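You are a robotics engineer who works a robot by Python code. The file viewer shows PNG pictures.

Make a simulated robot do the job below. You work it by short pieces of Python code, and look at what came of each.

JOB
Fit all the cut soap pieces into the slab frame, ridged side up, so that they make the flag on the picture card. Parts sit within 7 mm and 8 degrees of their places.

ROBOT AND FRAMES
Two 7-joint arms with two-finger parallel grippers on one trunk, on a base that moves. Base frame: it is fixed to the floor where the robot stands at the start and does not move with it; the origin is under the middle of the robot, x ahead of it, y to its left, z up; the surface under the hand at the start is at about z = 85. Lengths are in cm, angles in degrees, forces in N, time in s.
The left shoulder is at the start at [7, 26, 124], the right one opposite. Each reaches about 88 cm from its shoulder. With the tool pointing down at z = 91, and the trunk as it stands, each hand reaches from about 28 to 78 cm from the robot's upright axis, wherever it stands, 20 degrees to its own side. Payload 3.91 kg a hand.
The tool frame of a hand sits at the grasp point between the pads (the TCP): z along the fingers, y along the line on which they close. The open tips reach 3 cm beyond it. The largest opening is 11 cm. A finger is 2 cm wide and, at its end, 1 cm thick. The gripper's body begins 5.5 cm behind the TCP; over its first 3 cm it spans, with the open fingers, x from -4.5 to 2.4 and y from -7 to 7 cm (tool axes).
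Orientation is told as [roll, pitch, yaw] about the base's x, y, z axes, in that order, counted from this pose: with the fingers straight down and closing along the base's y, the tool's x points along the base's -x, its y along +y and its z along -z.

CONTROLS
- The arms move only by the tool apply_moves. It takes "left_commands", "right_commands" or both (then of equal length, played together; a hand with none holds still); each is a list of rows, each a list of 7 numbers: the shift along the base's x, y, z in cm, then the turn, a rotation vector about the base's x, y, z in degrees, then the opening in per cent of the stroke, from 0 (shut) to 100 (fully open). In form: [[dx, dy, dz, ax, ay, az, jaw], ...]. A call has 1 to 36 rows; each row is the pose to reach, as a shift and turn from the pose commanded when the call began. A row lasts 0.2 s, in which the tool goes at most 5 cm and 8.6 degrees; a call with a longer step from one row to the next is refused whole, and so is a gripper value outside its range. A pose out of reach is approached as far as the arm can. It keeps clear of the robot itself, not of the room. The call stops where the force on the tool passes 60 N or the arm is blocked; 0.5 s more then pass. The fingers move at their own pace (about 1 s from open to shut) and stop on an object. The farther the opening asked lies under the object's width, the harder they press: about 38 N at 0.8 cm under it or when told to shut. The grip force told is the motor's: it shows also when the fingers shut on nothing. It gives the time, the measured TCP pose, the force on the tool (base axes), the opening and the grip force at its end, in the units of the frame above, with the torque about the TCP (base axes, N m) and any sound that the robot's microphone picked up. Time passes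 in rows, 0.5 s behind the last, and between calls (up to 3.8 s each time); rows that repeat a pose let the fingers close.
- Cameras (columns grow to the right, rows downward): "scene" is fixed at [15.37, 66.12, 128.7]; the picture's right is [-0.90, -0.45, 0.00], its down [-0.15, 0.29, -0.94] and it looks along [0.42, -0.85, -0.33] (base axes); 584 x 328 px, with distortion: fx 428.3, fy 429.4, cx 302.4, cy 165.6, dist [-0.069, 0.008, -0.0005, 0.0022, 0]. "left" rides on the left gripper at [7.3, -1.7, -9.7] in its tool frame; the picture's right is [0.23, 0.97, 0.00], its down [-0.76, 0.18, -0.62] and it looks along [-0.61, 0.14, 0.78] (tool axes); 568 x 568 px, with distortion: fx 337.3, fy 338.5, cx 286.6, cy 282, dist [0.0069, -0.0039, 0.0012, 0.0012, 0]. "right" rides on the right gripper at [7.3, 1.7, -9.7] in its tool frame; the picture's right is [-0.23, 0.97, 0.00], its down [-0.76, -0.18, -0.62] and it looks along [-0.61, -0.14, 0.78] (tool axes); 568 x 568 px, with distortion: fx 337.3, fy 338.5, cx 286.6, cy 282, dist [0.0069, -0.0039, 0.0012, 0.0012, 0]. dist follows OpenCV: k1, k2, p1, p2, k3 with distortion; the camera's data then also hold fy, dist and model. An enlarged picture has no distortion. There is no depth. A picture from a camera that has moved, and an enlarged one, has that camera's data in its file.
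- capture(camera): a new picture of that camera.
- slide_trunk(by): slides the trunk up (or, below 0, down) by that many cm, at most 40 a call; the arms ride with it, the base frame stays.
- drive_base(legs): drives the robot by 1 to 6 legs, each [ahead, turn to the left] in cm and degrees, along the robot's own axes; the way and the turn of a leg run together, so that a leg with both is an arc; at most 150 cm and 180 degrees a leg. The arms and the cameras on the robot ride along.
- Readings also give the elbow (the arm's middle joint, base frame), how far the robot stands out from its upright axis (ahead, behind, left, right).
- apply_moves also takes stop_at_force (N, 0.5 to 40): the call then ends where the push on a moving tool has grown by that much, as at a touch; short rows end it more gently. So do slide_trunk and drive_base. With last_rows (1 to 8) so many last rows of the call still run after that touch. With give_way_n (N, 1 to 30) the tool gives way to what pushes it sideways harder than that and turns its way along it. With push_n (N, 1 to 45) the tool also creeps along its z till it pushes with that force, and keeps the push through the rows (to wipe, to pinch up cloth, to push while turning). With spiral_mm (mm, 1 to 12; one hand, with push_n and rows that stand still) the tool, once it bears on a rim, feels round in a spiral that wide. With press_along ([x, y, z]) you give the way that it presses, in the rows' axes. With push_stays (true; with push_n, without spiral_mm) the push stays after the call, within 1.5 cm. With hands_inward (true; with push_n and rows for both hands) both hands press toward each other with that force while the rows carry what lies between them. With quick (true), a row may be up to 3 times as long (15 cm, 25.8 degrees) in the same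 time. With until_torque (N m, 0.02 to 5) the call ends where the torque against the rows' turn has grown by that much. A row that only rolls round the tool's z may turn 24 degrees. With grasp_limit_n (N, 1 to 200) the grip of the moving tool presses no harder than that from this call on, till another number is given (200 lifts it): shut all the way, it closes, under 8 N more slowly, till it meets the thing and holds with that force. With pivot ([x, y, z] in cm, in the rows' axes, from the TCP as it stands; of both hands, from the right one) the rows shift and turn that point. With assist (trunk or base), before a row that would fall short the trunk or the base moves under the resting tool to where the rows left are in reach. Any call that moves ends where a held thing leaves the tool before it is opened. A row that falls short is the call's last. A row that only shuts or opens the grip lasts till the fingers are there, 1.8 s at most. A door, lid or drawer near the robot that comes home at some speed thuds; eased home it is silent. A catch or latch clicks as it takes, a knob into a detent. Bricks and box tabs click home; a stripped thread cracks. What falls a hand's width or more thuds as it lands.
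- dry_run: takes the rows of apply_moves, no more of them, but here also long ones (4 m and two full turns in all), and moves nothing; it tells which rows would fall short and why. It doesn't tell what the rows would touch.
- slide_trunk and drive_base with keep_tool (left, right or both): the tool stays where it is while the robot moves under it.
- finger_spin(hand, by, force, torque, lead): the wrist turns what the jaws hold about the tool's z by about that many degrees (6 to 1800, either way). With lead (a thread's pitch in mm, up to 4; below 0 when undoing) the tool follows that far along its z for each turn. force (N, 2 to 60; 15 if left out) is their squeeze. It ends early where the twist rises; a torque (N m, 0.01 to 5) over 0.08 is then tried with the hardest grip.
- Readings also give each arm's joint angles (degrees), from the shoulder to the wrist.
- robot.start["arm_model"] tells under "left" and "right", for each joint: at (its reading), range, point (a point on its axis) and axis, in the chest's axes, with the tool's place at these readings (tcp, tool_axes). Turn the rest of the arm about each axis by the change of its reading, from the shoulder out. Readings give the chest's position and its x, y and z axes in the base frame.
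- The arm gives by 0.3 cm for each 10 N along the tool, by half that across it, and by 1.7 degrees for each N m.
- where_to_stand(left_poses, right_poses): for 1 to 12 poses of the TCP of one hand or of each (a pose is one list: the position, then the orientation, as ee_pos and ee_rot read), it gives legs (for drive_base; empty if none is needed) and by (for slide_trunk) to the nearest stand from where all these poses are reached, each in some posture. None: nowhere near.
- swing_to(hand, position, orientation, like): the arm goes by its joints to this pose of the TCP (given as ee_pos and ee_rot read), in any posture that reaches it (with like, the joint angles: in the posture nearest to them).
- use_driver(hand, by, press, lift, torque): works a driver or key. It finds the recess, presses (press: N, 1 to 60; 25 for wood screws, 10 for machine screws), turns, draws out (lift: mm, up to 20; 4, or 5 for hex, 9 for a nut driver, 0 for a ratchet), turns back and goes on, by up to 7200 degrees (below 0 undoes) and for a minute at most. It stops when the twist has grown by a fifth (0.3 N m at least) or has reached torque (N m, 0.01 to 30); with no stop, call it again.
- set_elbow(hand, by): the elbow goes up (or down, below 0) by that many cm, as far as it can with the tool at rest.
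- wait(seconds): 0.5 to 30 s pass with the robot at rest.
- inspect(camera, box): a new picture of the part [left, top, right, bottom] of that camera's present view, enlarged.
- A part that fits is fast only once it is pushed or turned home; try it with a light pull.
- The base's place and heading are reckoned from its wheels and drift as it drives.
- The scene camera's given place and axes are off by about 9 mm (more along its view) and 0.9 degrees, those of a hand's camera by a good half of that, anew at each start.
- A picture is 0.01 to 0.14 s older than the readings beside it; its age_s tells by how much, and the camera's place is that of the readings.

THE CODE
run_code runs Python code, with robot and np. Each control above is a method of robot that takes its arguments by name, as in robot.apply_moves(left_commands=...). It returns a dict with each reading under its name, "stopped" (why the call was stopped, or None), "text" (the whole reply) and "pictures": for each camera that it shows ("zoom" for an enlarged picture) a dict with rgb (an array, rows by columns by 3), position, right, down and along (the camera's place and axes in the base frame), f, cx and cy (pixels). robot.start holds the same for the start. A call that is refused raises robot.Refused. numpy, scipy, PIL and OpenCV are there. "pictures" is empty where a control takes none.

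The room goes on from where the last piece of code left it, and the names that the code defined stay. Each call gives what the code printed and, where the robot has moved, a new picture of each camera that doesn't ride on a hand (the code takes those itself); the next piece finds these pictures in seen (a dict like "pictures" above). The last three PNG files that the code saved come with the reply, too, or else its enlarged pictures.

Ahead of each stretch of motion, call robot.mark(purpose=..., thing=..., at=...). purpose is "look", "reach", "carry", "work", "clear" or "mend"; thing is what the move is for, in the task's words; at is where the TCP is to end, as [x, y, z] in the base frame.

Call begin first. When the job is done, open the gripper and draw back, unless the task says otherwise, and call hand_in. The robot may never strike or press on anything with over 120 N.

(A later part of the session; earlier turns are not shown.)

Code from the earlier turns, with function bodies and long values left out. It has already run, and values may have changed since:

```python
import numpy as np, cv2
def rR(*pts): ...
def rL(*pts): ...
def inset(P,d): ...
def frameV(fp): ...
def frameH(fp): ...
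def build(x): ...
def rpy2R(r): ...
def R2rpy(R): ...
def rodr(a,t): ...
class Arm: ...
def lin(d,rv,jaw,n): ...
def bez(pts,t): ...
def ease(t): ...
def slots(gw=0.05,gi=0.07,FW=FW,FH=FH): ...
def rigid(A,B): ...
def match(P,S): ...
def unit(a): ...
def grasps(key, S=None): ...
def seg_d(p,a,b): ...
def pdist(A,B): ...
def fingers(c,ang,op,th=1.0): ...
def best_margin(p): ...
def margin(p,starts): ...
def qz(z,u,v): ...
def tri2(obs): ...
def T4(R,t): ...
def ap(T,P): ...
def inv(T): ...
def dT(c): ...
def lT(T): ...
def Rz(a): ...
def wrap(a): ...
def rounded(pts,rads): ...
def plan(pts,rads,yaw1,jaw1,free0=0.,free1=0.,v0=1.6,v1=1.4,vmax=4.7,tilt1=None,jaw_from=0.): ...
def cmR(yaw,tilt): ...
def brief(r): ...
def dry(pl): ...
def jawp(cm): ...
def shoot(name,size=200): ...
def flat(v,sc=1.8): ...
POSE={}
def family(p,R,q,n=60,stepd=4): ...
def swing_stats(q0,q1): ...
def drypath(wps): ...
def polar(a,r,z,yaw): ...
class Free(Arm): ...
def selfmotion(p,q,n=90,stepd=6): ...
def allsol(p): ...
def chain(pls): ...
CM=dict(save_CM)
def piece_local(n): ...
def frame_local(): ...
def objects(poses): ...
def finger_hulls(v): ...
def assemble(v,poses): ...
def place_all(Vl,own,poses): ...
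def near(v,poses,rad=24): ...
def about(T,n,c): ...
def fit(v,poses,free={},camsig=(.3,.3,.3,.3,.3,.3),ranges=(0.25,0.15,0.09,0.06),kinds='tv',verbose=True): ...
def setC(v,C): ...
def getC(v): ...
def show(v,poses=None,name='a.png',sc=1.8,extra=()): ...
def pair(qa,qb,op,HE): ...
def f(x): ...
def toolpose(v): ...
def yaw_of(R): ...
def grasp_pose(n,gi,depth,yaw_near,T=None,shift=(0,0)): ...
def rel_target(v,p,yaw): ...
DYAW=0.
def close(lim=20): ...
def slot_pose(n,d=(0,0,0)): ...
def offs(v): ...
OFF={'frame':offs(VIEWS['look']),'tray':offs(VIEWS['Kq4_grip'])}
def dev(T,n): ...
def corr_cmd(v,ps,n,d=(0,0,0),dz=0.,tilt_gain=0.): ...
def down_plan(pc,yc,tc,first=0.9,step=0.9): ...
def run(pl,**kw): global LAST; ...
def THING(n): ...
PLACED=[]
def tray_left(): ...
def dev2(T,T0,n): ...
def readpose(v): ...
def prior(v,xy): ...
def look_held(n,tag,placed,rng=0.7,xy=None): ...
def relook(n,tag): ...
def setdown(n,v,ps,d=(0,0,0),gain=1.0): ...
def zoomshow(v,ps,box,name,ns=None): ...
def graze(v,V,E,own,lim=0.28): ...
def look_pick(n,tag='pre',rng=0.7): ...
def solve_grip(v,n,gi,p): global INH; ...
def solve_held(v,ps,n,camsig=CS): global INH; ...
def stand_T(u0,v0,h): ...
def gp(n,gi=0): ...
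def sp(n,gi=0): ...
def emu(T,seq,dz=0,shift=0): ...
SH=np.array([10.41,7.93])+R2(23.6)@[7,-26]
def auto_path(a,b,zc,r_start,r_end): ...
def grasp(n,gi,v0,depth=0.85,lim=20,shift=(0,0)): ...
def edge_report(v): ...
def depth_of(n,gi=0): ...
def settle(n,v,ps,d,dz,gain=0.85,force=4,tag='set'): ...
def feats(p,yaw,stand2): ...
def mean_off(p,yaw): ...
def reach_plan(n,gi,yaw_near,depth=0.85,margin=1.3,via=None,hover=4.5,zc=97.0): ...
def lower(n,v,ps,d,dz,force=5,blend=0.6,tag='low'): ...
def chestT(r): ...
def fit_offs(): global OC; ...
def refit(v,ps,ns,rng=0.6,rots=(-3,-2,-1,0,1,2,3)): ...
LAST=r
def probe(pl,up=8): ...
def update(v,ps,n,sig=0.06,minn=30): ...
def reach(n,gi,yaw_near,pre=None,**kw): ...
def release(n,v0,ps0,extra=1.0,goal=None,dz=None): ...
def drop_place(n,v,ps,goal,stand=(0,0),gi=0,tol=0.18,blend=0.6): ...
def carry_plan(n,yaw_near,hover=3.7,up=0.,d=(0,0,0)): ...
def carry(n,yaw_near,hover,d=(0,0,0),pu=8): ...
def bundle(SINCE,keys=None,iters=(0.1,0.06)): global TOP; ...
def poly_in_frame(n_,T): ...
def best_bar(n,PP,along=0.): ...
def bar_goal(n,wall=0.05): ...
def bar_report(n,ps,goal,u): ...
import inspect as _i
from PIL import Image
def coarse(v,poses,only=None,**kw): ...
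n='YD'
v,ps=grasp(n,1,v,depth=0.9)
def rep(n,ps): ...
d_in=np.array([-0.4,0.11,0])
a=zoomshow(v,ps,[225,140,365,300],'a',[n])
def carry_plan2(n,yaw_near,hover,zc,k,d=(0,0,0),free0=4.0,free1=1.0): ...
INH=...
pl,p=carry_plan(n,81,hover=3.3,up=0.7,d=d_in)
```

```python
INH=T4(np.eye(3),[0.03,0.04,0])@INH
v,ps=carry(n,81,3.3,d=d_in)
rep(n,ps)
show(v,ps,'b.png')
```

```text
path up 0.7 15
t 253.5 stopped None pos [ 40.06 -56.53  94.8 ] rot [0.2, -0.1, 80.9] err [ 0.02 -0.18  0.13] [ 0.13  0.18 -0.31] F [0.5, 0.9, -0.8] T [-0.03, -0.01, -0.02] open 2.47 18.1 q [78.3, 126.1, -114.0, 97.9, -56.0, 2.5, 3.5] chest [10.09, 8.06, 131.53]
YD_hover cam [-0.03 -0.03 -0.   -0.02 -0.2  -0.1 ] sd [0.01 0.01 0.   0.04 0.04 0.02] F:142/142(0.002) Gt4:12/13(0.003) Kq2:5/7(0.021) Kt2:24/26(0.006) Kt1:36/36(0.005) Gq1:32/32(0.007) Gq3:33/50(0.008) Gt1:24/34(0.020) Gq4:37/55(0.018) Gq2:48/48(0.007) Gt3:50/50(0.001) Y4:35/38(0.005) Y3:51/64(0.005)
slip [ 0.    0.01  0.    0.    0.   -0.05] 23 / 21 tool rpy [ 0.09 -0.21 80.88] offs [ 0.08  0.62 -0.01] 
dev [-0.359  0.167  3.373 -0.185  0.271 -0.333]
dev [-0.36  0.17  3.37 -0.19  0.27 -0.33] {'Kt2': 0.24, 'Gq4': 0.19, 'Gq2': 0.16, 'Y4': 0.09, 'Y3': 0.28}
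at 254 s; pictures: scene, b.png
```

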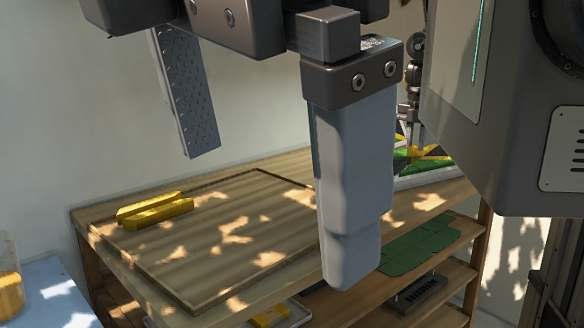

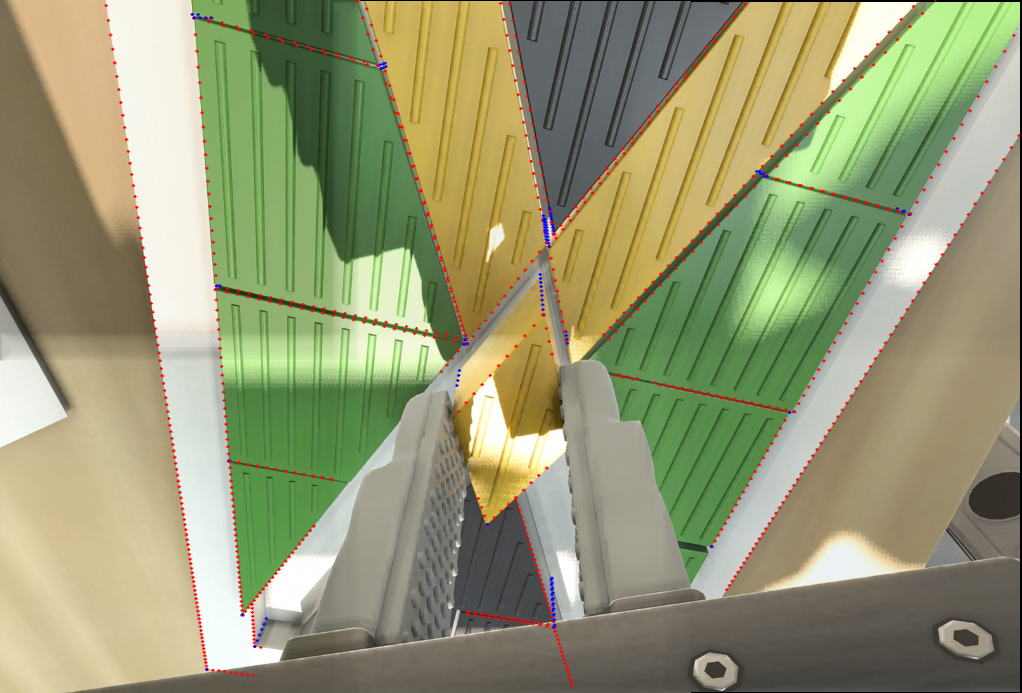

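```python
out=update(v,ps,n)
if isinstance(out,dict): ps=out
rep(n,ps)
dz=depth_of(n,1)+0.28; print(dz)
```

```text
YD_hover cam [ 0.01 -0.   -0.    0.02  0.03  0.01] sd [0.01 0.02 0.   0.05 0.05 0.02] F:141/142(0.002) Gt4:12/13(0.001) Kq2:6/8(0.011) Kt2:25/28(0.000) Kt1:36/36(0.002) Gq1:32/32(0.001) Gq3:51/53(0.005) Gt1:26/34(0.012) Gq4:55/55(0.002) Gq2:47/48(0.004) Gt3:50/50(0.001) Y4:35/38(0.002) Y3:63/65(0.004)
   Kt1 [ 0.038 -0.028 -0.091] [0.02 0.02 0.21] 36
   Gq1 [0.08  0.039 0.033] [0.01 0.01 0.18] 32
   Gq3 [ 0.009 -0.022  0.13 ] [0.01 0.01 0.17] 51
   Gq4 [ 0.121  0.004 -0.48 ] [0.01 0.01 0.13] 55
   Gq2 [ 0.068  0.014 -0.143] [0.01 0.01 0.15] 48
   Gt3 [0.168 0.011 0.1  ] [0.01 0.02 0.12] 50
   Y4 [ 0.027 -0.046 -0.481] [0.02 0.02 0.14] 37
   Y3 [-0.062  0.145  0.348] [0.02 0.02 0.1 ] 65
held [-0.365  0.175  3.371 -0.22   0.274 -0.321]
dev [-0.37  0.18  3.37 -0.22  0.27 -0.32] {'Kt2': 0.24, 'Gq4': 0.23, 'Gq2': 0.17, 'Y4': 0.11, 'Y3': 0.28}
0.979234534261112
at 254 s; pictures: none, as the robot has not moved
```

```python
v,ps,r=lower(n,v,ps,np.array([-0.38,0.11,0]),dz+0.15,force=4,blend=0.3)
rep(n,ps)
show(v,ps,'a.png')
```

```text
move [-0.03  0.02 -2.23] 0.32
t 254.8 stopped None pos [ 40.1  -56.42  92.37] rot [0.2, 0.1, 81.4] err [ 0.09 -0.09 -0.07] [-0.07  0.21 -0.13] F [0.4, 0.0, 0.2] T [0.03, 0.04, 0.02] open 2.47 18.2 q [80.8, 124.5, -119.4, 96.1, -52.8, 1.6, 2.6] chest [10.11, 8.06, 131.54]
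YD_low cam [-0.03 -0.02  0.01  0.12 -0.13 -0.07] sd [0.01 0.01 0.   0.04 0.04 0.02] F:104/105(0.002) Gt4:12/12(0.004) Kt2:15/17(0.005) Kt1:36/36(0.002) Gq1:28/28(0.001) Gq3:46/48(0.004) Gt1:21/25(0.012) Gq4:53/55(0.002) Gq2:35/45(0.004) Gt3:53/53(0.003) Y4:34/37(0.002) Y3:48/58(0.003)
slip [ 0.01  0.01  0.    0.   -0.   -0.04] 21 / 21 tool rpy [ 0.18 -0.23 81.36] offs [0.01 0.54 0.15] 
dev [-0.457  0.141  0.982 -0.279  0.25   0.152]
dev [-0.46  0.14  0.98 -0.28  0.25  0.15] {'Kt2': 0.15, 'Gq4': 0.31, 'Gq2': 0.25, 'Y4': 0.18, 'Y3': 0.29}
at 255 s; pictures: scene, a.png
```

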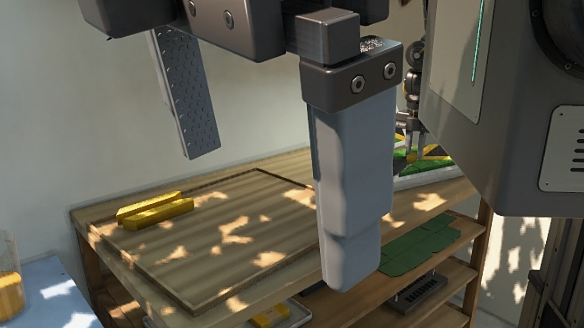

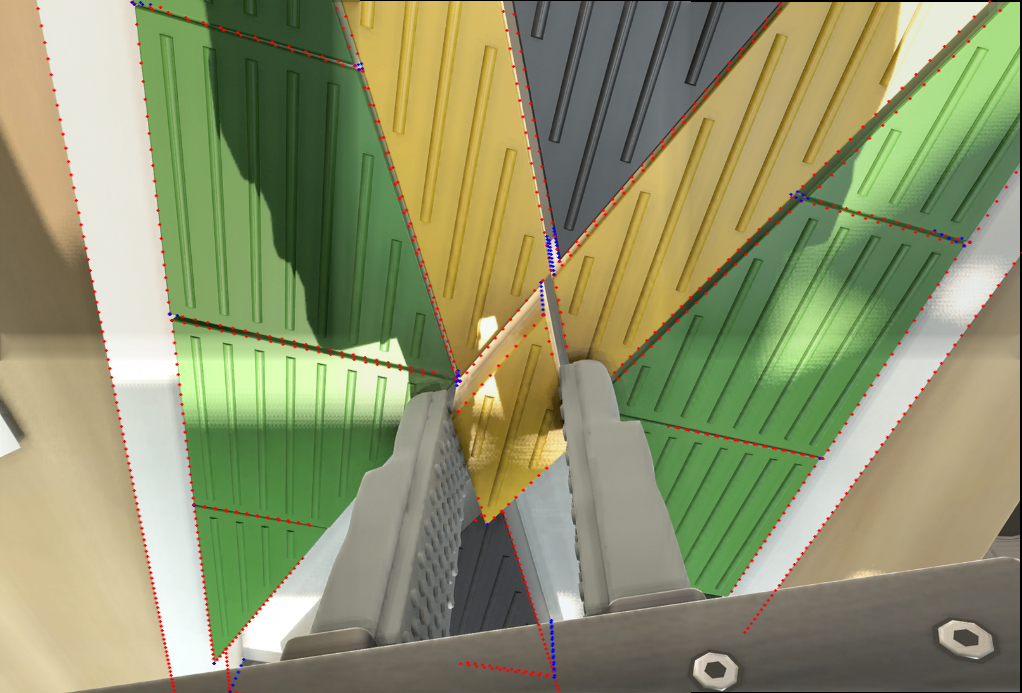

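```python
g=np.array([0.22,-0.01,0.]); d=dev(ps[n],n)
s_=POSE['F'][:3,:3]@np.r_[g[:2]-d[:2],0]; s_[2]=0.02; print(s_)
robot.mark(purpose='carry',thing=THING(n),at=[float(a) for a in CM['p']+s_])
r=run(dict(rows=[[float(a) for a in s_*t]+[0,0,0,0.] for t in (.4,.75,1)],p=CM['p']+s_,yaw=CM['yaw'],jaw=0.,tilt=CM['tilt']),stop_at_force=4)
v,ps=relook(n,'push')
ps=update(v,ps,n,sig=0.12); rep(n,ps)
show(v,ps,'a.png')
```

```text
[-0.51078101 -0.46919427  0.02      ]
t 255.7 stopped None pos [ 39.59 -56.88  92.52] rot [0.1, 0.0, 81.5] err [ 0.09 -0.08  0.06] [ 0.01  0.1  -0.03] F [0.7, 0.4, 0.1] T [0.02, -0.01, 0.03] open 2.47 18.5 q [80.5, 125.0, -119.6, 95.3, -52.4, 2.3, 1.4] chest [10.09, 8.08, 131.54]
YD_push cam [ 0.06  0.03 -0.14  0.02 -0.06 -0.08] sd [0.01 0.01 0.   0.05 0.04 0.02] F:103/103(0.002) Gt4:16/16(0.012) Kt2:13/14(0.007) Kt1:36/37(0.003) Gq1:24/24(0.002) Gq3:41/52(0.007) Gt1:24/31(0.013) Gq4:53/59(0.005) Gq2:37/42(0.005) Gt3:48/48(0.002) Y4:27/37(0.008) Y3:23/34(0.020)
slip [-0.    0.01  0.   -0.    0.   -0.06] 23 / 21 tool rpy [ 0.09 -0.21 81.39] offs [0.04 0.56 0.11] 
dev [ 0.255 -0.024  1.039 -0.185  0.274  0.182]
YD_push cam [ 0.   -0.   -0.    0.03 -0.    0.03] sd [0.02 0.03 0.   0.05 0.05 0.03] F:103/103(0.001) Gt4:15/16(0.003) Kt2:14/14(0.000) Kt1:37/37(0.002) Gq1:24/24(0.001) Gq3:43/53(0.007) Gt1:29/31(0.008) Gq4:54/59(0.004) Gq2:39/42(0.004) Gt3:48/48(0.001) Y4:28/37(0.009) Y3:31/34(0.005)
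   Kt1 [ 0.03  -0.032 -0.092] [0.02 0.03 0.18] 37
   Gq3 [ 0.009 -0.009 -0.05 ] [0.02 0.03 0.22] 44
   Gq4 [ 0.114  0.001 -0.58 ] [0.02 0.03 0.14] 54
   Gq2 [ 0.058  0.006 -0.156] [0.02 0.03 0.19] 42
   Gt3 [0.166 0.006 0.081] [0.02 0.03 0.13] 48
   Y4 [ 0.057 -0.026 -0.35 ] [0.03 0.03 0.19] 32
   Y3 [-0.076  0.204 -0.046] [0.03 0.03 0.2 ] 33
held [ 0.252 -0.021  1.038 -0.2    0.302  0.207]
dev [ 0.25 -0.02  1.04 -0.2   0.3   0.21] {'Kt1': 0.11, 'Gq1': 0.19, 'Gq3': 0.23, 'Gq4': 0.25, 'Gq2': 0.27, 'Y4': 0.03, 'Y3': -0.27}
at 256 s; pictures: scene, a.png
```

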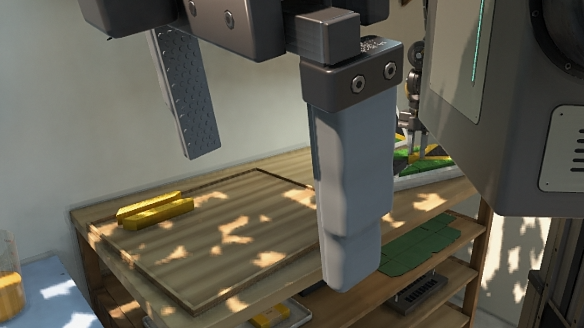

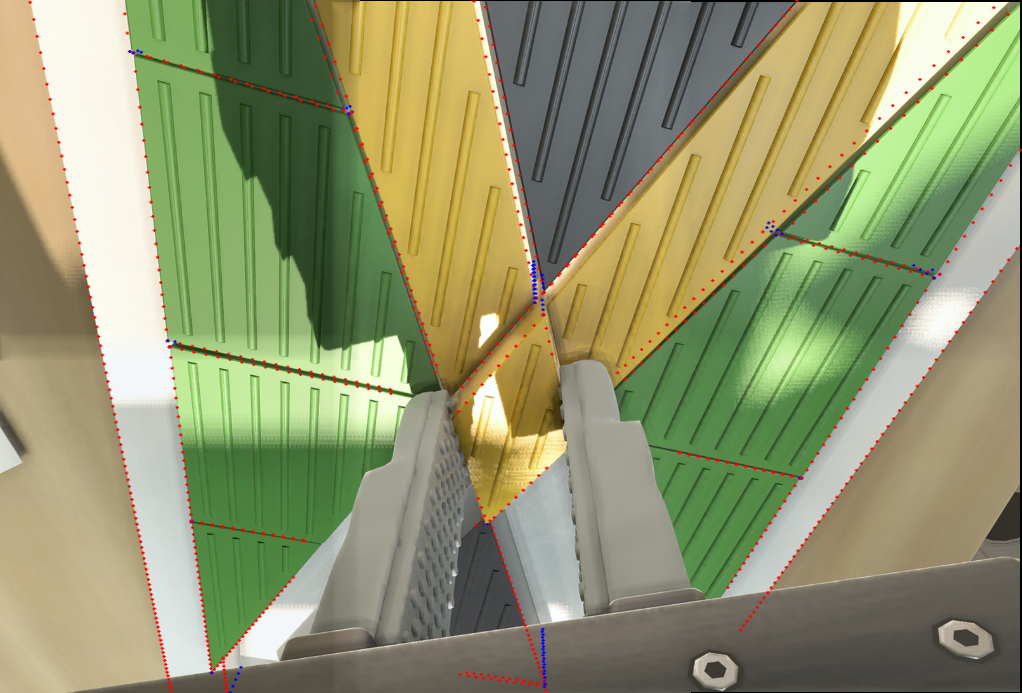

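```python
POSE['Y3']=slot_pose('Y3',(0.07,-0.05,0.3)); ps['Y3']=POSE['Y3']
v,ps=release(n,v,ps,extra=0.7)
rep(n,ps)
show(v,ps,'a.png')
a=zoomshow(v,ps,[215,120,375,310],'a',[n,'Y3','Y4','Kt2']); Image.fromarray(a).save('b.png')
```

```text
t 256.3 stopped None pos [ 39.55 -56.91  92.51] rot [0.2, 0.0, 81.4] err [ 0.05 -0.11  0.05] [ 0.03  0.2  -0.13] F [-0.4, 0.1, -0.3] T [-0.02, -0.02, 0.0] open 3.2 0.1 q [80.5, 125.0, -119.7, 95.2, -52.4, 2.3, 1.4] chest [10.09, 8.07, 131.54]
    right_mean force : [0.24, 0.17, -0.06]
YD_free cam [ 0.    0.01 -0.02  0.02  0.03 -0.01] sd [0.01 0.01 0.   0.05 0.05 0.03] F:102/102(0.001) Gt4:15/16(0.002) Kt2:18/19(0.001) Kt1:36/37(0.001) Gq1:28/30(0.005) Gq3:40/52(0.010) Gt1:27/31(0.010) Gq4:52/58(0.004) Gq2:32/40(0.004) Gt3:35/35(0.001) Y4:30/40(0.006) Y3:58/63(0.009) YD:38/42(0.009)
   Kt1 dev [ 0.031 -0.032 -0.152] 36
   Gq3 dev [ 0.015 -0.008 -0.035] 42
   Gq4 dev [ 0.117  0.002 -0.595] 52
   Gq2 dev [ 0.058  0.007 -0.151] 40
   Y3 dev [ 0.044 -0.031  0.528] 60
   YD dev [ 0.237 -0.019 -0.847] 38
dev [ 0.24 -0.02 -0.    0.    0.   -0.85] {'Kt1': 0.13, 'Gq1': 0.18, 'Gq3': 0.21, 'Gq4': 0.26, 'Gq2': 0.27, 'Y4': 0.03, 'Y3': 0.08}
at 256 s; pictures: scene, a.png, b.png
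```

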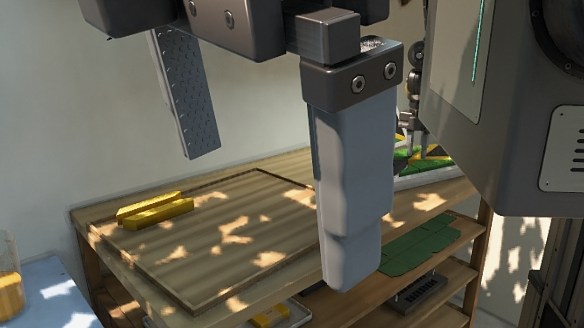

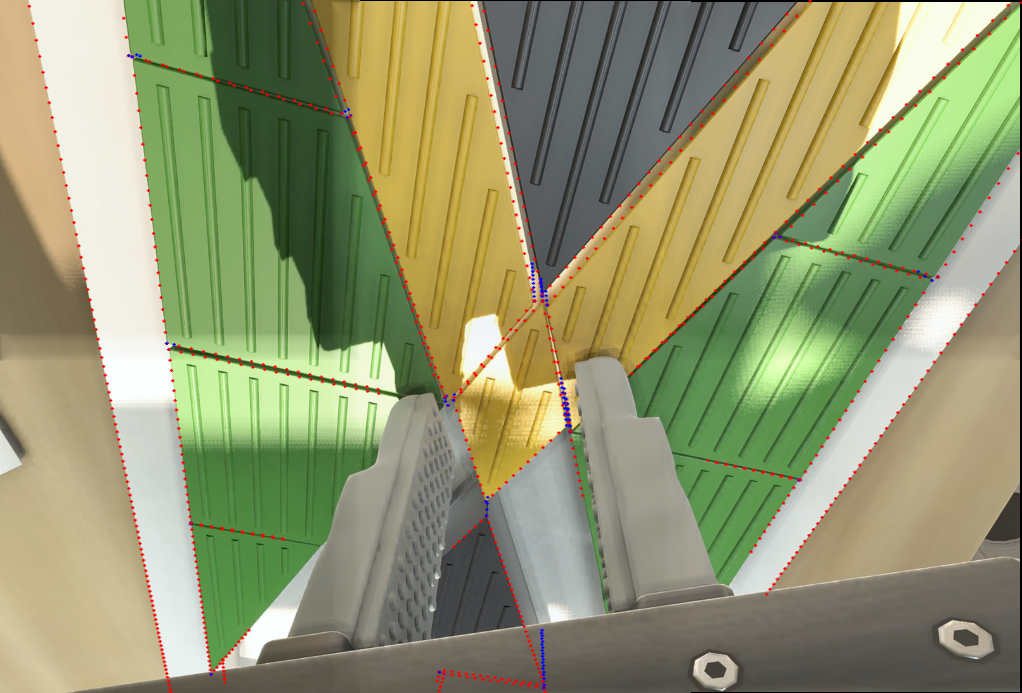

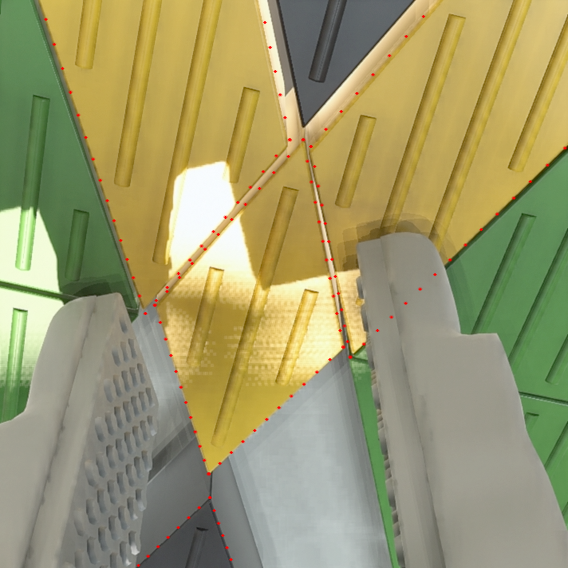

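```python
n='Y1'; goal,u=bar_goal(n)
for al in (0.1,0,-0.1,-0.2,-0.3):
    bar_report(n,{n:slot_pose(n,goal+np.r_[u*al,0])},goal,u)
v,ps=reach(n,0,74,depth=0.9,margin=1.0)
show(v,ps,'a.png')
```

```text
Y1 side -0.01 turn -0.2 {'Kq4': np.float64(0.14), 'Kt2': np.float64(0.24), 'Gq4': np.float64(0.23), 'Gq2': np.float64(0.14), 'Gt3': np.float64(0.15)}
goal [ 0.037 -0.007 -0.2  ]
along 0.10 side 0.00 turn 0.00 dz 0.00 {'Kq4': 0.14, 'Kt2': 0.24, 'Gq4': 0.26, 'Gq2': 0.14, 'Gt3': 0.15, 'Y4': 0.21, 'YD': 0.24} walls 0.08 0.01
along 0.00 side 0.00 turn 0.00 dz 0.00 {'Kq4': 0.14, 'Kt2': 0.24, 'Gq4': 0.22, 'Gq2': 0.14, 'Gt3': 0.15, 'Y4': 0.13, 'YD': 0.16} walls 0.17 0.05
along -0.10 side -0.00 turn 0.00 dz 0.00 {'Kq4': 0.14, 'Kt2': 0.24, 'Gq4': 0.21, 'Gq2': 0.14, 'Gt3': 0.15, 'Y4': 0.11, 'YD': 0.09} walls 0.26 0.09
along -0.20 side -0.00 turn 0.00 dz 0.00 {'Kq4': 0.14, 'Kt2': 0.24, 'Gq4': 0.21, 'Gq2': 0.14, 'Gt3': 0.15, 'Y4': 0.11, 'YD': 0.01} walls 0.35 0.14
along -0.30 side 0.00 turn 0.00 dz 0.00 {'Kq4': 0.14, 'Kt2': 0.24, 'Gq4': 0.21, 'Gq2': 0.14, 'Gt3': 0.15, 'Y4': 0.11, 'YD': -0.07} walls 0.44 0.18
t 260.8 stopped None pos [87.35  1.73 94.86] rot [0.6, 0.1, 74.0] err [ 0.07 -0.09  0.04] [ 0.07  0.6  -0.  ] F [0.6, -0.6, 0.1] T [0.01, 0.01, -0.04] open 3.58 0.2 q [84.4, 11.0, -135.4, 20.8, -63.6, 40.2, 61.0] chest [10.07, 8.02, 131.59]
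Y1_pre cam [-0.02 -0.13  0.   -0.02  0.02 -0.42] sd [0.02 0.04 0.03 0.1  0.1  0.06] Y1:101/112(0.005) Y2:70/70(0.006)
piece [-0.   -0.08  0.    0.    0.   -0.26] 103 offs [-0.45  0.39 -0.07] rpy [6.00e-01 1.00e-02 7.37e+01]
at 261 s; pictures: scene, a.png
```

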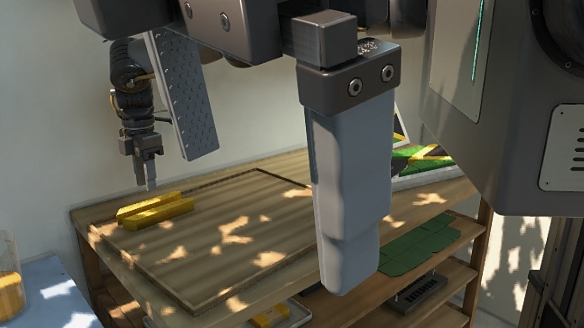

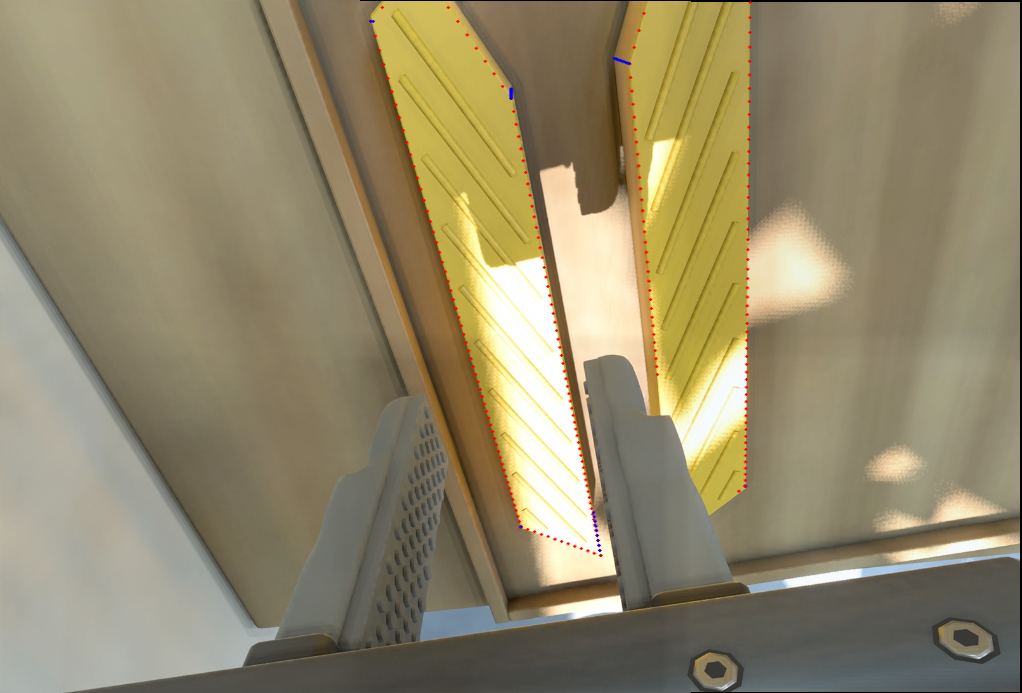

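```python
p,y,w=grasp_pose(n,0,0.9,yaw_of(toolpose(v)[:3,:3])); pc,yc=rel_target(v,p,y); d=pc-CM['p']; print(d,yc-CM['yaw'])
for extra in (0,1,2):
    rows=[[float(a) for a in (d[0],d[1],(d[2]-extra)*t,0,0,yc-CM['yaw'],CM['jaw'])] for t in (.3,.6,1)]
    print(extra,robot.dry_run(right_commands=rows)['text'])
print(LAST['text'])
```

```text
[-0.08146058  0.10346214 -4.63074642] 0.04976726630258099
0 every row is in reach
1 every row is in reach
2 every row is in reach
time: 260.8
left_ee_pos: [24.98, 50.94, 124.29]
left_ee_rot: [-8.0, 13.0, 63.3]
left_ft_force: [0.2, -0.1, -0.1]
left_torque: [0.0, -0.01, -0.02]
left_opening: 10.99
left_finger_force: 0.0
left_joint angles: [152.3, 66.0, -120.7, 141.3, -74.0, 44.2, -150.0]
left_elbow: [1.89, 69.07, 146.82]
right_ee_pos: [87.35, 1.73, 94.86]
right_ee_rot: [0.6, 0.1, 74.0]
right_ft_force: [0.6, -0.6, 0.1]
right_torque: [0.01, 0.01, -0.04]
right_opening: 3.58
right_finger_force: 0.2
right_joint angles: [84.4, 11.0, -135.4, 20.8, -63.6, 40.2, 61.0]
right_elbow: [63.17, -2.96, 125.96]
right joints allow a turn about the tool's z of: [110.0, -250.0]
trunk travel left (down, up): [-82.7, 11.3]
robot x, y, heading: [10.4, 7.94, 23.5]
stands out: [74.4, 28.4, 66.6, 43.2]
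chest position: [10.07, 8.02, 131.59]
chest axes: [[0.9181, 0.3962, 0.0], [-0.3962, 0.9181, 0.0001], [0.0, -0.0001, 1.0]]
at 261 s; pictures: scene
```

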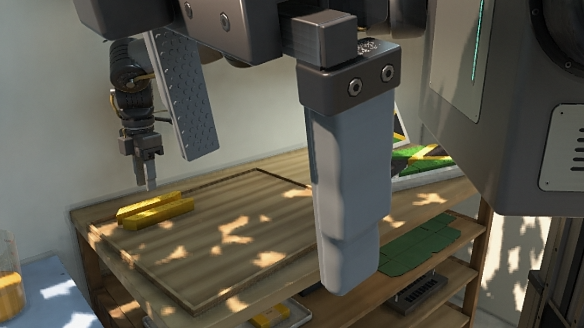

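```python
A=Arm(robot.start['arm_model']['right']); q=np.array(LAST['right_joint angles']); pp,RR,_,_=A.fk(q)
for dzz in (0,-2,-3,-4,-4.6):
    q2,e,el=A.ik(pp+[0,0,dzz],RR,q,it=300); print(dzz,q2.round(1),round(e,2))
```

```text
0 [  84.4   11.  -135.4   20.8  -63.6   40.2   61. ] 0.0
-2 [  82.1   10.  -139.4   19.2  -59.1   43.2   64.3] 0.02
-3 [  81.     9.5 -141.9   18.3  -56.3   45.2   66.6] 0.01
-4 [  79.7    9.  -144.4   17.5  -53.4   46.9   69. ] 0.01
-4.6 [  79.     8.8 -145.9   17.   -51.6   47.9   70.6] 0.01
at 261 s; pictures: none, as the robot has not moved
```

```python
POSE['Y2']=ps['Y2']
v,ps=grasp(n,0,v,depth=0.9)
show(v,ps,'a.png')
a=zoomshow(v,ps,[160,0,300,140],'a',[n]); Image.fromarray(a).save('b.png')
```

```text
t 263.0 stopped None pos [87.29  1.94 90.24] rot [0.2, 0.1, 74.1] err [0.09 0.02 0.05] [-0.04  0.22  0.05] F [-1.3, 0.6, 0.2] T [0.05, -0.01, 0.0] open 2.55 16.7 q [79.2, 9.0, -144.6, 17.7, -52.1, 46.5, 70.3] chest [10.07, 8.06, 131.59]
    right_mean force : [0.08, -0.15, 0.4]
Y1_grip cam [-0.02 -0.07 -0.04 -0.04  0.   -0.46] sd [0.02 0.04 0.03 0.1  0.1  0.07] Y1:51/54(0.004) Y2:63/69(0.004)
moved [-0.05 -0.03  0.   -0.   -0.   -0.11] depth 1.06 in hand [[-8.66, 1.3, 1.96], [5.95, 1.31, 1.94], [8.6, -0.02, 1.93], [7.96, -1.3, 1.93], [-6.6, -1.3, 1.94]]
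at 263 s; pictures: scene, a.png, b.png
```

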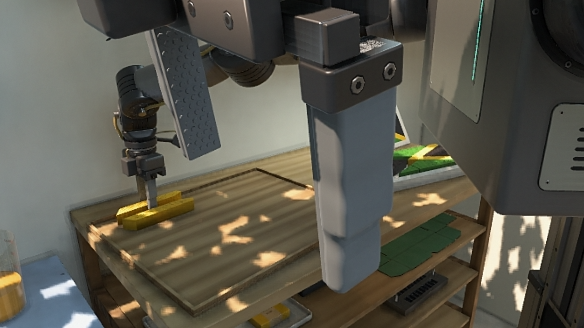

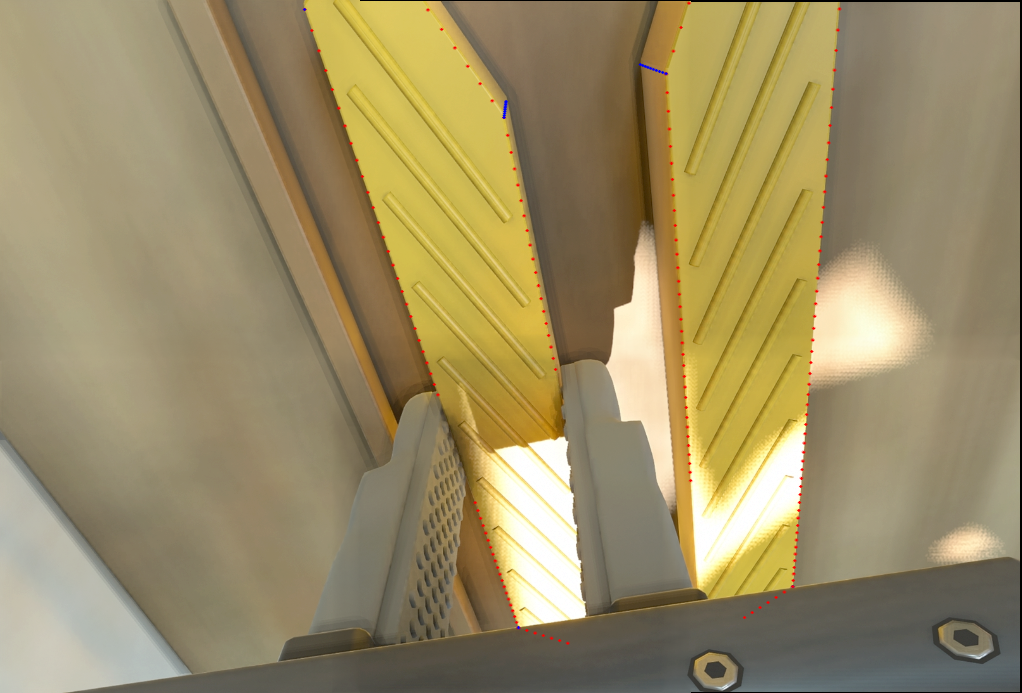

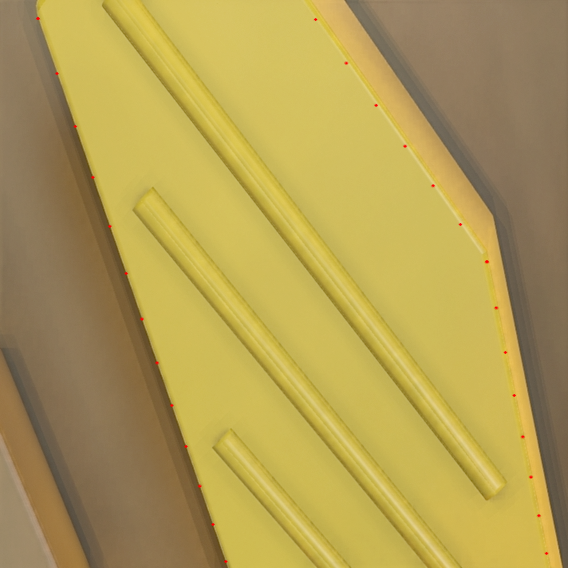

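```python
v,ps=carry(n,208.5,3.3,d=goal-np.r_[u*0.07,0])
ps=update(v,ps,n)
bar_report(n,ps,goal,u)
show(v,ps,'b.png')
```

```text
path up 0.7 23
t 268.0 stopped None pos [ 47.56 -52.45  94.42] rot [0.5, 0.1, -151.7] err [-0.15 -0.28  0.11] [-0.39 -0.33 -0.06] F [0.5, -0.1, -1.7] T [0.0, -0.01, 0.02] open 2.54 18.7 q [78.1, 116.9, -110.2, 100.2, -58.7, -0.3, -112.6] chest [9.99, 7.97, 131.04]
Y1_hover cam [-0.11  0.09 -0.09 -0.11 -0.11 -0.1 ] sd [0.01 0.01 0.01 0.05 0.05 0.02] F:192/208(0.003) Kq4:43/43(0.001) Gt4:5/5(0.010) Kq2:59/64(0.006) Kt2:31/33(0.001) Gt2:36/46(0.010) Gq1:6/7(0.012) Gq4:9/18(0.022) Gq2:22/22(0.007) Gt3:25/26(0.003)
slip [ 0.    0.   -0.   -0.    0.   -0.08] 41 / 54 tool rpy [ 4.1000e-01 -3.0000e-02 -1.5174e+02] offs [0.01 0.5  0.1 ] 
dev [ 0.254 -0.06   3.26   0.132 -0.017 -0.299]
Y1_hover cam [ 0.    0.01 -0.   -0.03  0.02  0.02] sd [0.01 0.01 0.01 0.05 0.05 0.02] F:193/208(0.003) Kq4:43/43(0.002) Gt4:5/5(0.006) Kq2:58/64(0.006) Kt2:30/31(0.001) Gt2:45/45(0.005) Gq1:6/6(0.001) Gq4:16/18(0.004) Gq2:21/22(0.006) Gt3:19/26(0.006)
   Kq4 [-0.032  0.034  0.148] [0.01 0.01 0.14] 43
   Kq2 [-0.082 -0.068  0.057] [0.01 0.01 0.13] 63
   Kt2 [-0.005 -0.079 -0.13 ] [0.01 0.01 0.13] 31
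   Gt2 [-0.119 -0.002  0.075] [0.01 0.02 0.21] 45
held [ 0.243 -0.063  3.257  0.134 -0.057 -0.281]
along -0.21 side -0.04 turn -0.08 dz 3.26 {'Kq4': 0.2, 'Kt2': 0.27, 'Gq4': 0.18, 'Gq2': 0.1, 'Gt3': 0.1, 'Y4': 0.08, 'YD': 0.02} walls 0.38 0.09
at 268 s; pictures: scene, b.png
```

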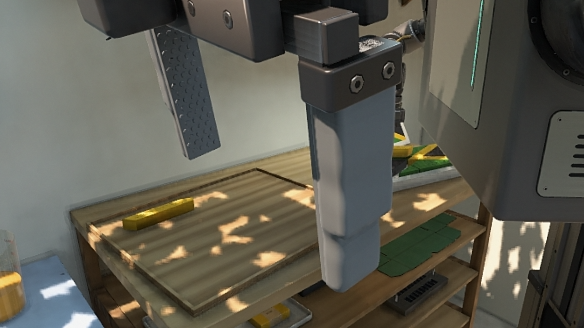

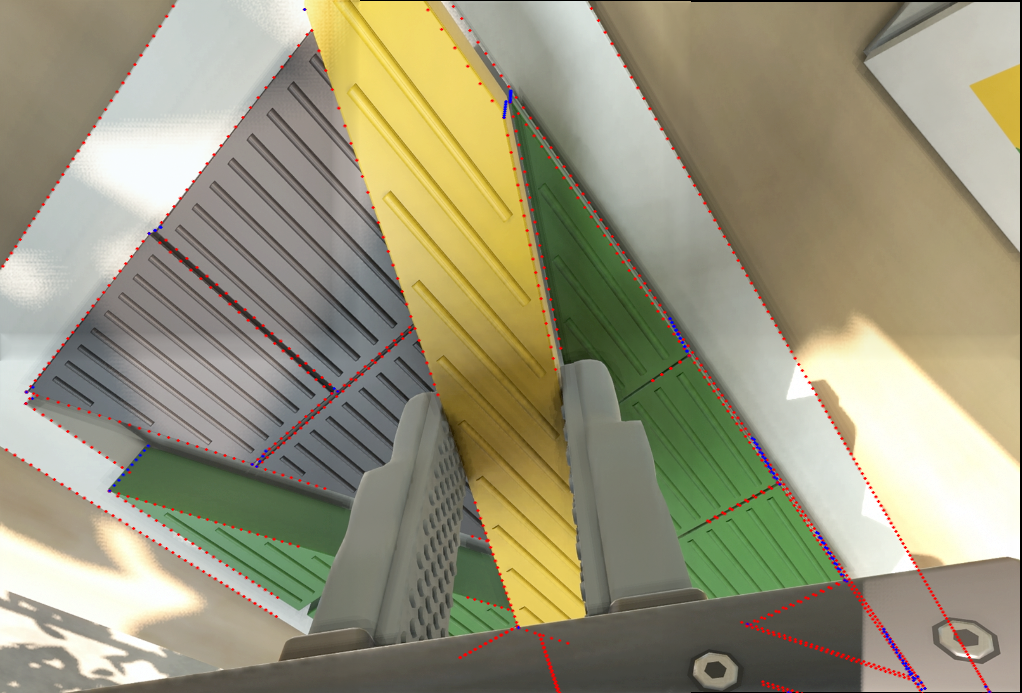

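```python
print(mean_off(toolpose(v)[:3,3],CM['yaw']).round(2),offs(v).round(2))
robot.mark(purpose='carry',thing=THING(n),at=[float(a) for a in CM['p']-[0,0,1.9]])
v,ps,r=lower(n,v,ps,goal-np.r_[u*0.10,0],2.85,force=3,blend=0.0,tag='mid')
bar_report(n,ps,goal,u)
show(v,ps,'a.png')
```

```text
[-0.1   0.39  0.06] [0.01 0.49 0.1 ]
move [ 0.07  0.09 -0.41] 0.08
t 268.8 stopped None pos [ 47.62 -52.21  93.78] rot [0.5, 0.0, -151.7] err [-0.17 -0.13 -0.12] [-0.44 -0.24 -0.14] F [0.1, -0.4, -1.3] T [-0.01, -0.03, -0.01] open 2.54 18.7 q [78.4, 116.4, -111.2, 100.1, -57.9, -0.6, -112.3] chest [9.99, 7.95, 131.04]
Y1_mid cam [ 0.01  0.05 -0.03 -0.15 -0.07 -0.1 ] sd [0.01 0.01 0.01 0.05 0.05 0.02] F:187/203(0.003) Kq4:43/43(0.002) Kq2:61/64(0.006) Kt2:26/31(0.002) Gt2:44/44(0.005) Gq1:4/4(0.011) Gq4:7/17(0.029) Gq2:22/22(0.005) Gt3:23/25(0.002)
slip [ 0.    0.   -0.   -0.    0.   -0.07] 42 / 54 tool rpy [ 3.8000e-01 -1.2000e-01 -1.5173e+02] offs [-0.05  0.4   0.18] 
dev [ 0.024 -0.06   2.772  0.058 -0.082 -0.291]
along -0.01 side 0.05 turn -0.09 dz 2.77 {'Kq4': 0.1, 'Kt2': 0.17, 'Gq4': 0.28, 'Gq2': 0.19, 'Gt3': 0.19, 'Y4': 0.19, 'YD': 0.11} walls 0.16 0.09
at 269 s; pictures: scene, a.png
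```

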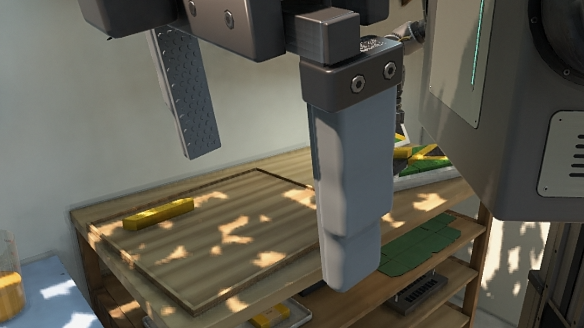

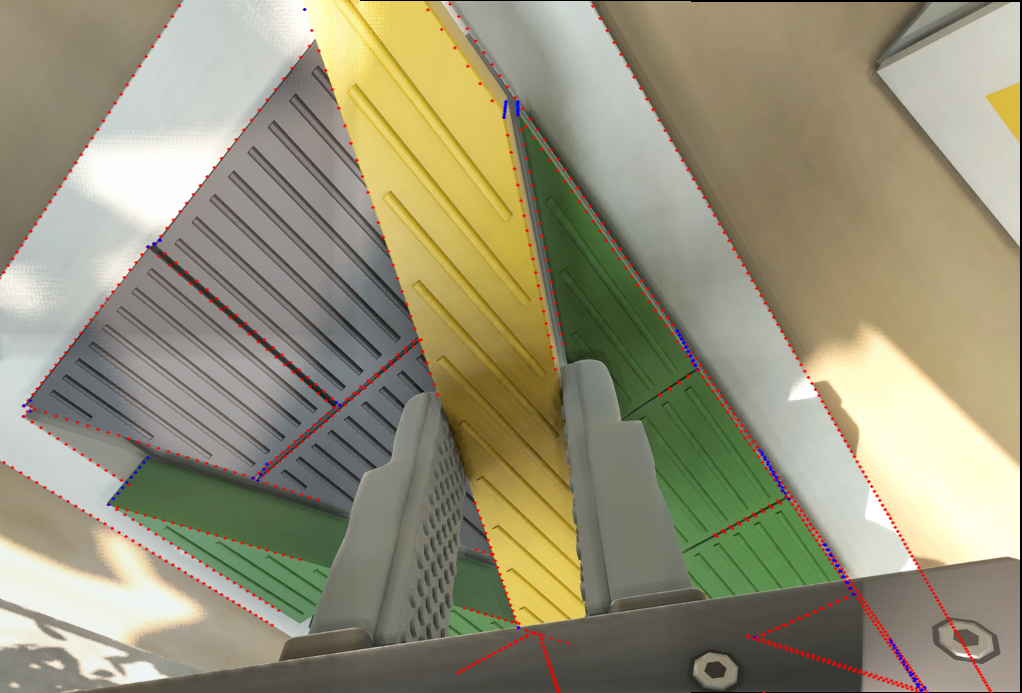

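```python
dz=depth_of(n)+0.27; print(dz)
v,ps,r=settle(n,v,ps,goal+np.r_[-u*0.06+np.array([-u[1],u[0]])*0.02,0],dz+0.03,gain=0.85,force=3,tag='low')
bar_report(n,ps,goal,u)
show(v,ps,'a.png')
```

```text
1.3357782056930088
move [-0.02 -0.04 -1.41] 0.09
t 270.4 stopped None pos [ 47.64 -52.21  92.45] rot [0.5, 0.1, -151.7] err [-0.13 -0.09 -0.05] [-0.39 -0.33 -0.24] F [0.6, -1.1, -1.6] T [-0.04, -0.02, -0.03] open 2.54 18.8 q [78.9, 115.4, -114.4, 99.1, -55.1, -0.8, -112.5] chest [9.99, 7.95, 131.04]
Y1_low cam [-0.02  0.01 -0.   -0.12 -0.03 -0.1 ] sd [0.01 0.01 0.01 0.05 0.05 0.02] F:169/180(0.004) Kq4:45/45(0.002) Kq2:62/62(0.006) Kt2:34/34(0.002) Gt2:44/44(0.005) Gq4:5/14(0.027) Gq2:22/23(0.005) Gt3:22/23(0.003)
slip [ 0.    0.   -0.   -0.    0.   -0.07] 42 / 54 tool rpy [ 4.1000e-01 -6.0000e-02 -1.5177e+02] offs [0.01 0.39 0.11] 
dev [ 0.101 -0.11   1.433  0.113 -0.04  -0.334]
along -0.10 side 0.06 turn -0.13 dz 1.43 {'Kq4': 0.1, 'Kt2': 0.15, 'Gq4': 0.3, 'Gq2': 0.21, 'Gt3': 0.2, 'Y4': 0.19, 'YD': 0.03} walls 0.24 0.14
at 270 s; pictures: scene, a.png
```

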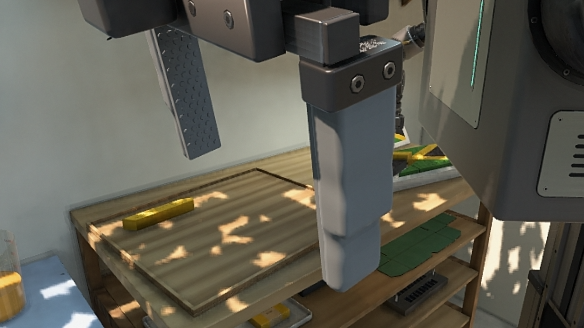

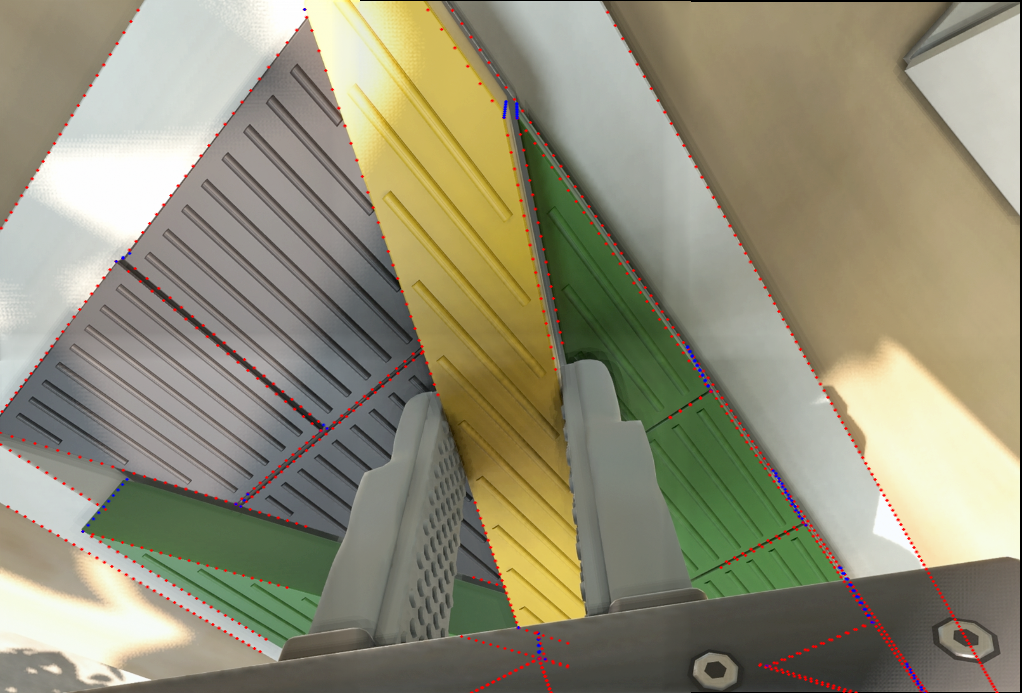

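```python
nr=np.array([-u[1],u[0]])
v,ps=release(n,v,ps,extra=0.7,goal=goal+np.r_[-u*0.04-nr*0.02,0],dz=dz-0.02)
bar_report(n,ps,goal,u)
ps2,inf=fit(v,dict(ps),free={n:(.3,.3,.5,3,3,3)},camsig=(.01,.01,.01,.02,.02,.02),ranges=(.15,.1,.07,.05))
print(dev(ps2[n],n).round(3),inf[n][2])
show(v,ps,'a.png')
```

```text
t 271.4 stopped None pos [ 47.75 -52.19  92.24] rot [-0.1, -0.1, -151.6] err [-0.11 -0.03 -0.14] [ 0.04  0.14 -0.14] F [0.5, -1.7, -0.5] T [-0.01, -0.03, -0.02] open 3.24 0.0 q [78.9, 114.9, -114.6, 98.3, -55.2, 0.0, -112.6] chest [9.99, 7.97, 131.05]
    right_mean force : [0.16, -0.1, -0.7]
Y1_free cam [-0.01 -0.03  0.03  0.33  0.24  0.01] sd [0.01 0.01 0.01 0.05 0.06 0.03] F:167/179(0.004) Kq4:55/68(0.007) Kq2:62/62(0.006) Kt2:62/63(0.002) Gt2:33/39(0.005) Gq4:8/10(0.009) Gq2:13/17(0.010) Gt3:25/27(0.004) Y1:55/80(0.004)
   Kq4 dev [-0.065 -0.068 -0.097] 57
   Kq2 dev [-0.085 -0.067  0.016] 62
   Kt2 dev [-0.006 -0.084 -0.231] 63
   Y1 dev [0.055 0.003 0.85 ] 55
along -0.01 side -0.02 turn 1.05 dz -0.00 {'Kq4': 0.15, 'Kt2': 0.23, 'Gq4': 0.07, 'Gq2': -0.03, 'Gt3': 0.13, 'Y4': 0.11, 'YD': 0.27} walls 0.13 0.14
Y1_free cam [ 0.   -0.   -0.    0.01  0.01 -0.  ] sd [0.   0.   0.   0.02 0.02 0.01] F:167/179(0.003) Kq4:56/68(0.007) Kq2:62/62(0.006) Kt2:62/63(0.002) Gt2:33/39(0.005) Gq4:9/10(0.004) Gq2:13/17(0.011) Gt3:25/27(0.004) Y1:49/49(0.002)
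[ 0.061  0.006  0.007 -0.239  0.222  0.824] 49
at 271 s; pictures: scene, a.png
```

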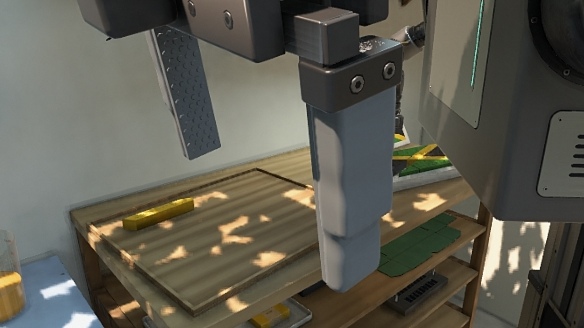

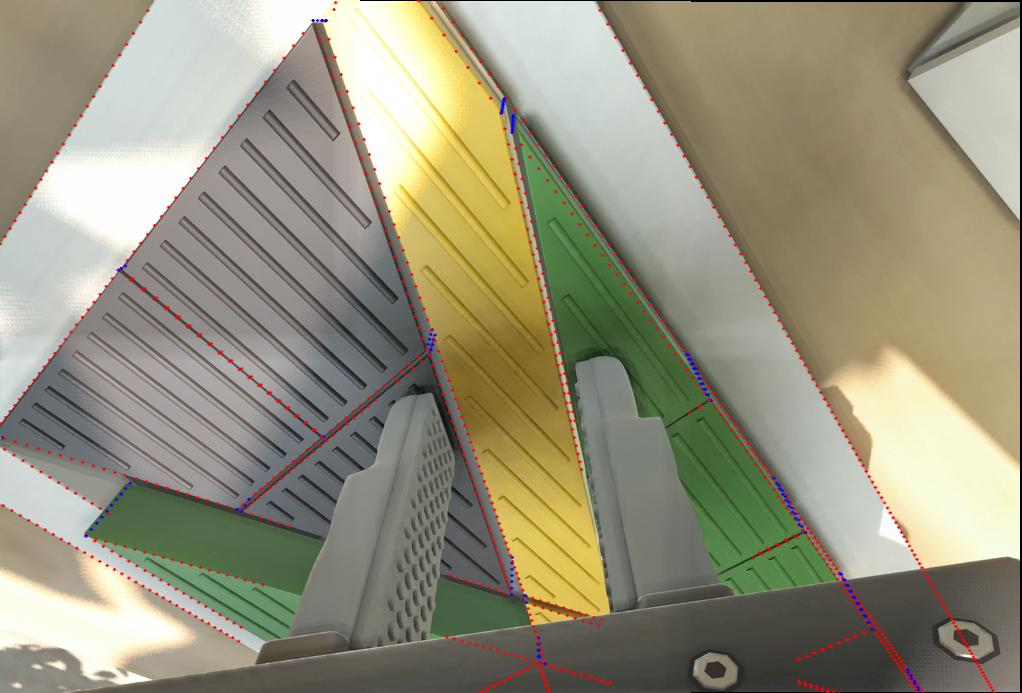

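```python
n='Y2'; goal,u=bar_goal(n); nr=np.array([-u[1],u[0]])
for al in (0.1,0,-0.1,-0.2):
    bar_report(n,{n:slot_pose(n,goal+np.r_[u*al,0])},goal,u)
print({m:dev(POSE[m],m)[[0,1,5]].round(3).tolist() for m in PLACED})
a=zoomshow(v,ps,[0,200,200,400],'a',['Kq2','Kt2','Gt2','Gq3','F']); Image.fromarray(a).save('a.png')
```

```text
Y2 side -0.01 turn 0.0 {'Kq2': np.float64(0.12), 'Kt2': np.float64(0.06), 'Gt2': np.float64(0.06), 'Gq1': np.float64(0.11), 'Gq3': np.float64(0.16)}
goal [-0.061 -0.02   0.   ]
along 0.10 side 0.00 turn 0.00 dz 0.00 {'Kq2': 0.12, 'Kt2': 0.06, 'Gt2': 0.06, 'Gq1': 0.11, 'Gq3': 0.26, 'Y3': 0.28, 'YD': 0.29} walls -0.03 0.01
along 0.00 side -0.00 turn 0.00 dz 0.00 {'Kq2': 0.12, 'Kt2': 0.06, 'Gt2': 0.06, 'Gq1': 0.11, 'Gq3': 0.19, 'Y3': 0.21, 'YD': 0.21} walls 0.06 0.05
along -0.10 side 0.00 turn 0.00 dz 0.00 {'Kq2': 0.12, 'Kt2': 0.06, 'Gt2': 0.06, 'Gq1': 0.11, 'Gq3': 0.16, 'Y3': 0.16, 'YD': 0.13, 'Y1': 0.28} walls 0.15 0.09
along -0.20 side -0.00 turn 0.00 dz 0.00 {'Kq2': 0.12, 'Kt2': 0.06, 'Gt2': 0.06, 'Gq1': 0.11, 'Gq3': 0.16, 'Y3': 0.16, 'YD': 0.05, 'Y1': 0.22} walls 0.24 0.14
{'Kq4': [-0.065, -0.068, -0.097], 'Kq3': [0.066, 0.003, 0.07], 'Gt4': [0.107, 0.001, -0.16], 'Kq2': [-0.085, -0.067, 0.016], 'Kq1': [0.068, -0.045, -0.023], 'Kt2': [-0.006, -0.084, -0.231], 'Gt2': [-0.119, -0.002, 0.075], 'Kt1': [0.031, -0.032, -0.152], 'Gq1': [0.08, 0.039, 0.033], 'Gq3': [0.015, -0.008, -0.035], 'Gt1': [0.018, -0.044, 0.387], 'Gq4': [0.117, 0.002, -0.595], 'Gq2': [0.058, 0.007, -0.151], 'Gt3': [0.166, 0.006, 0.081], 'Y4': [0.057, -0.026, -0.35], 'Y3': [0.044, -0.031, 0.528], 'YD': [0.237, -0.019, -0.847], 'Y1': [0.055, 0.003, 0.85]}
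at 271 s; pictures: a.png
```

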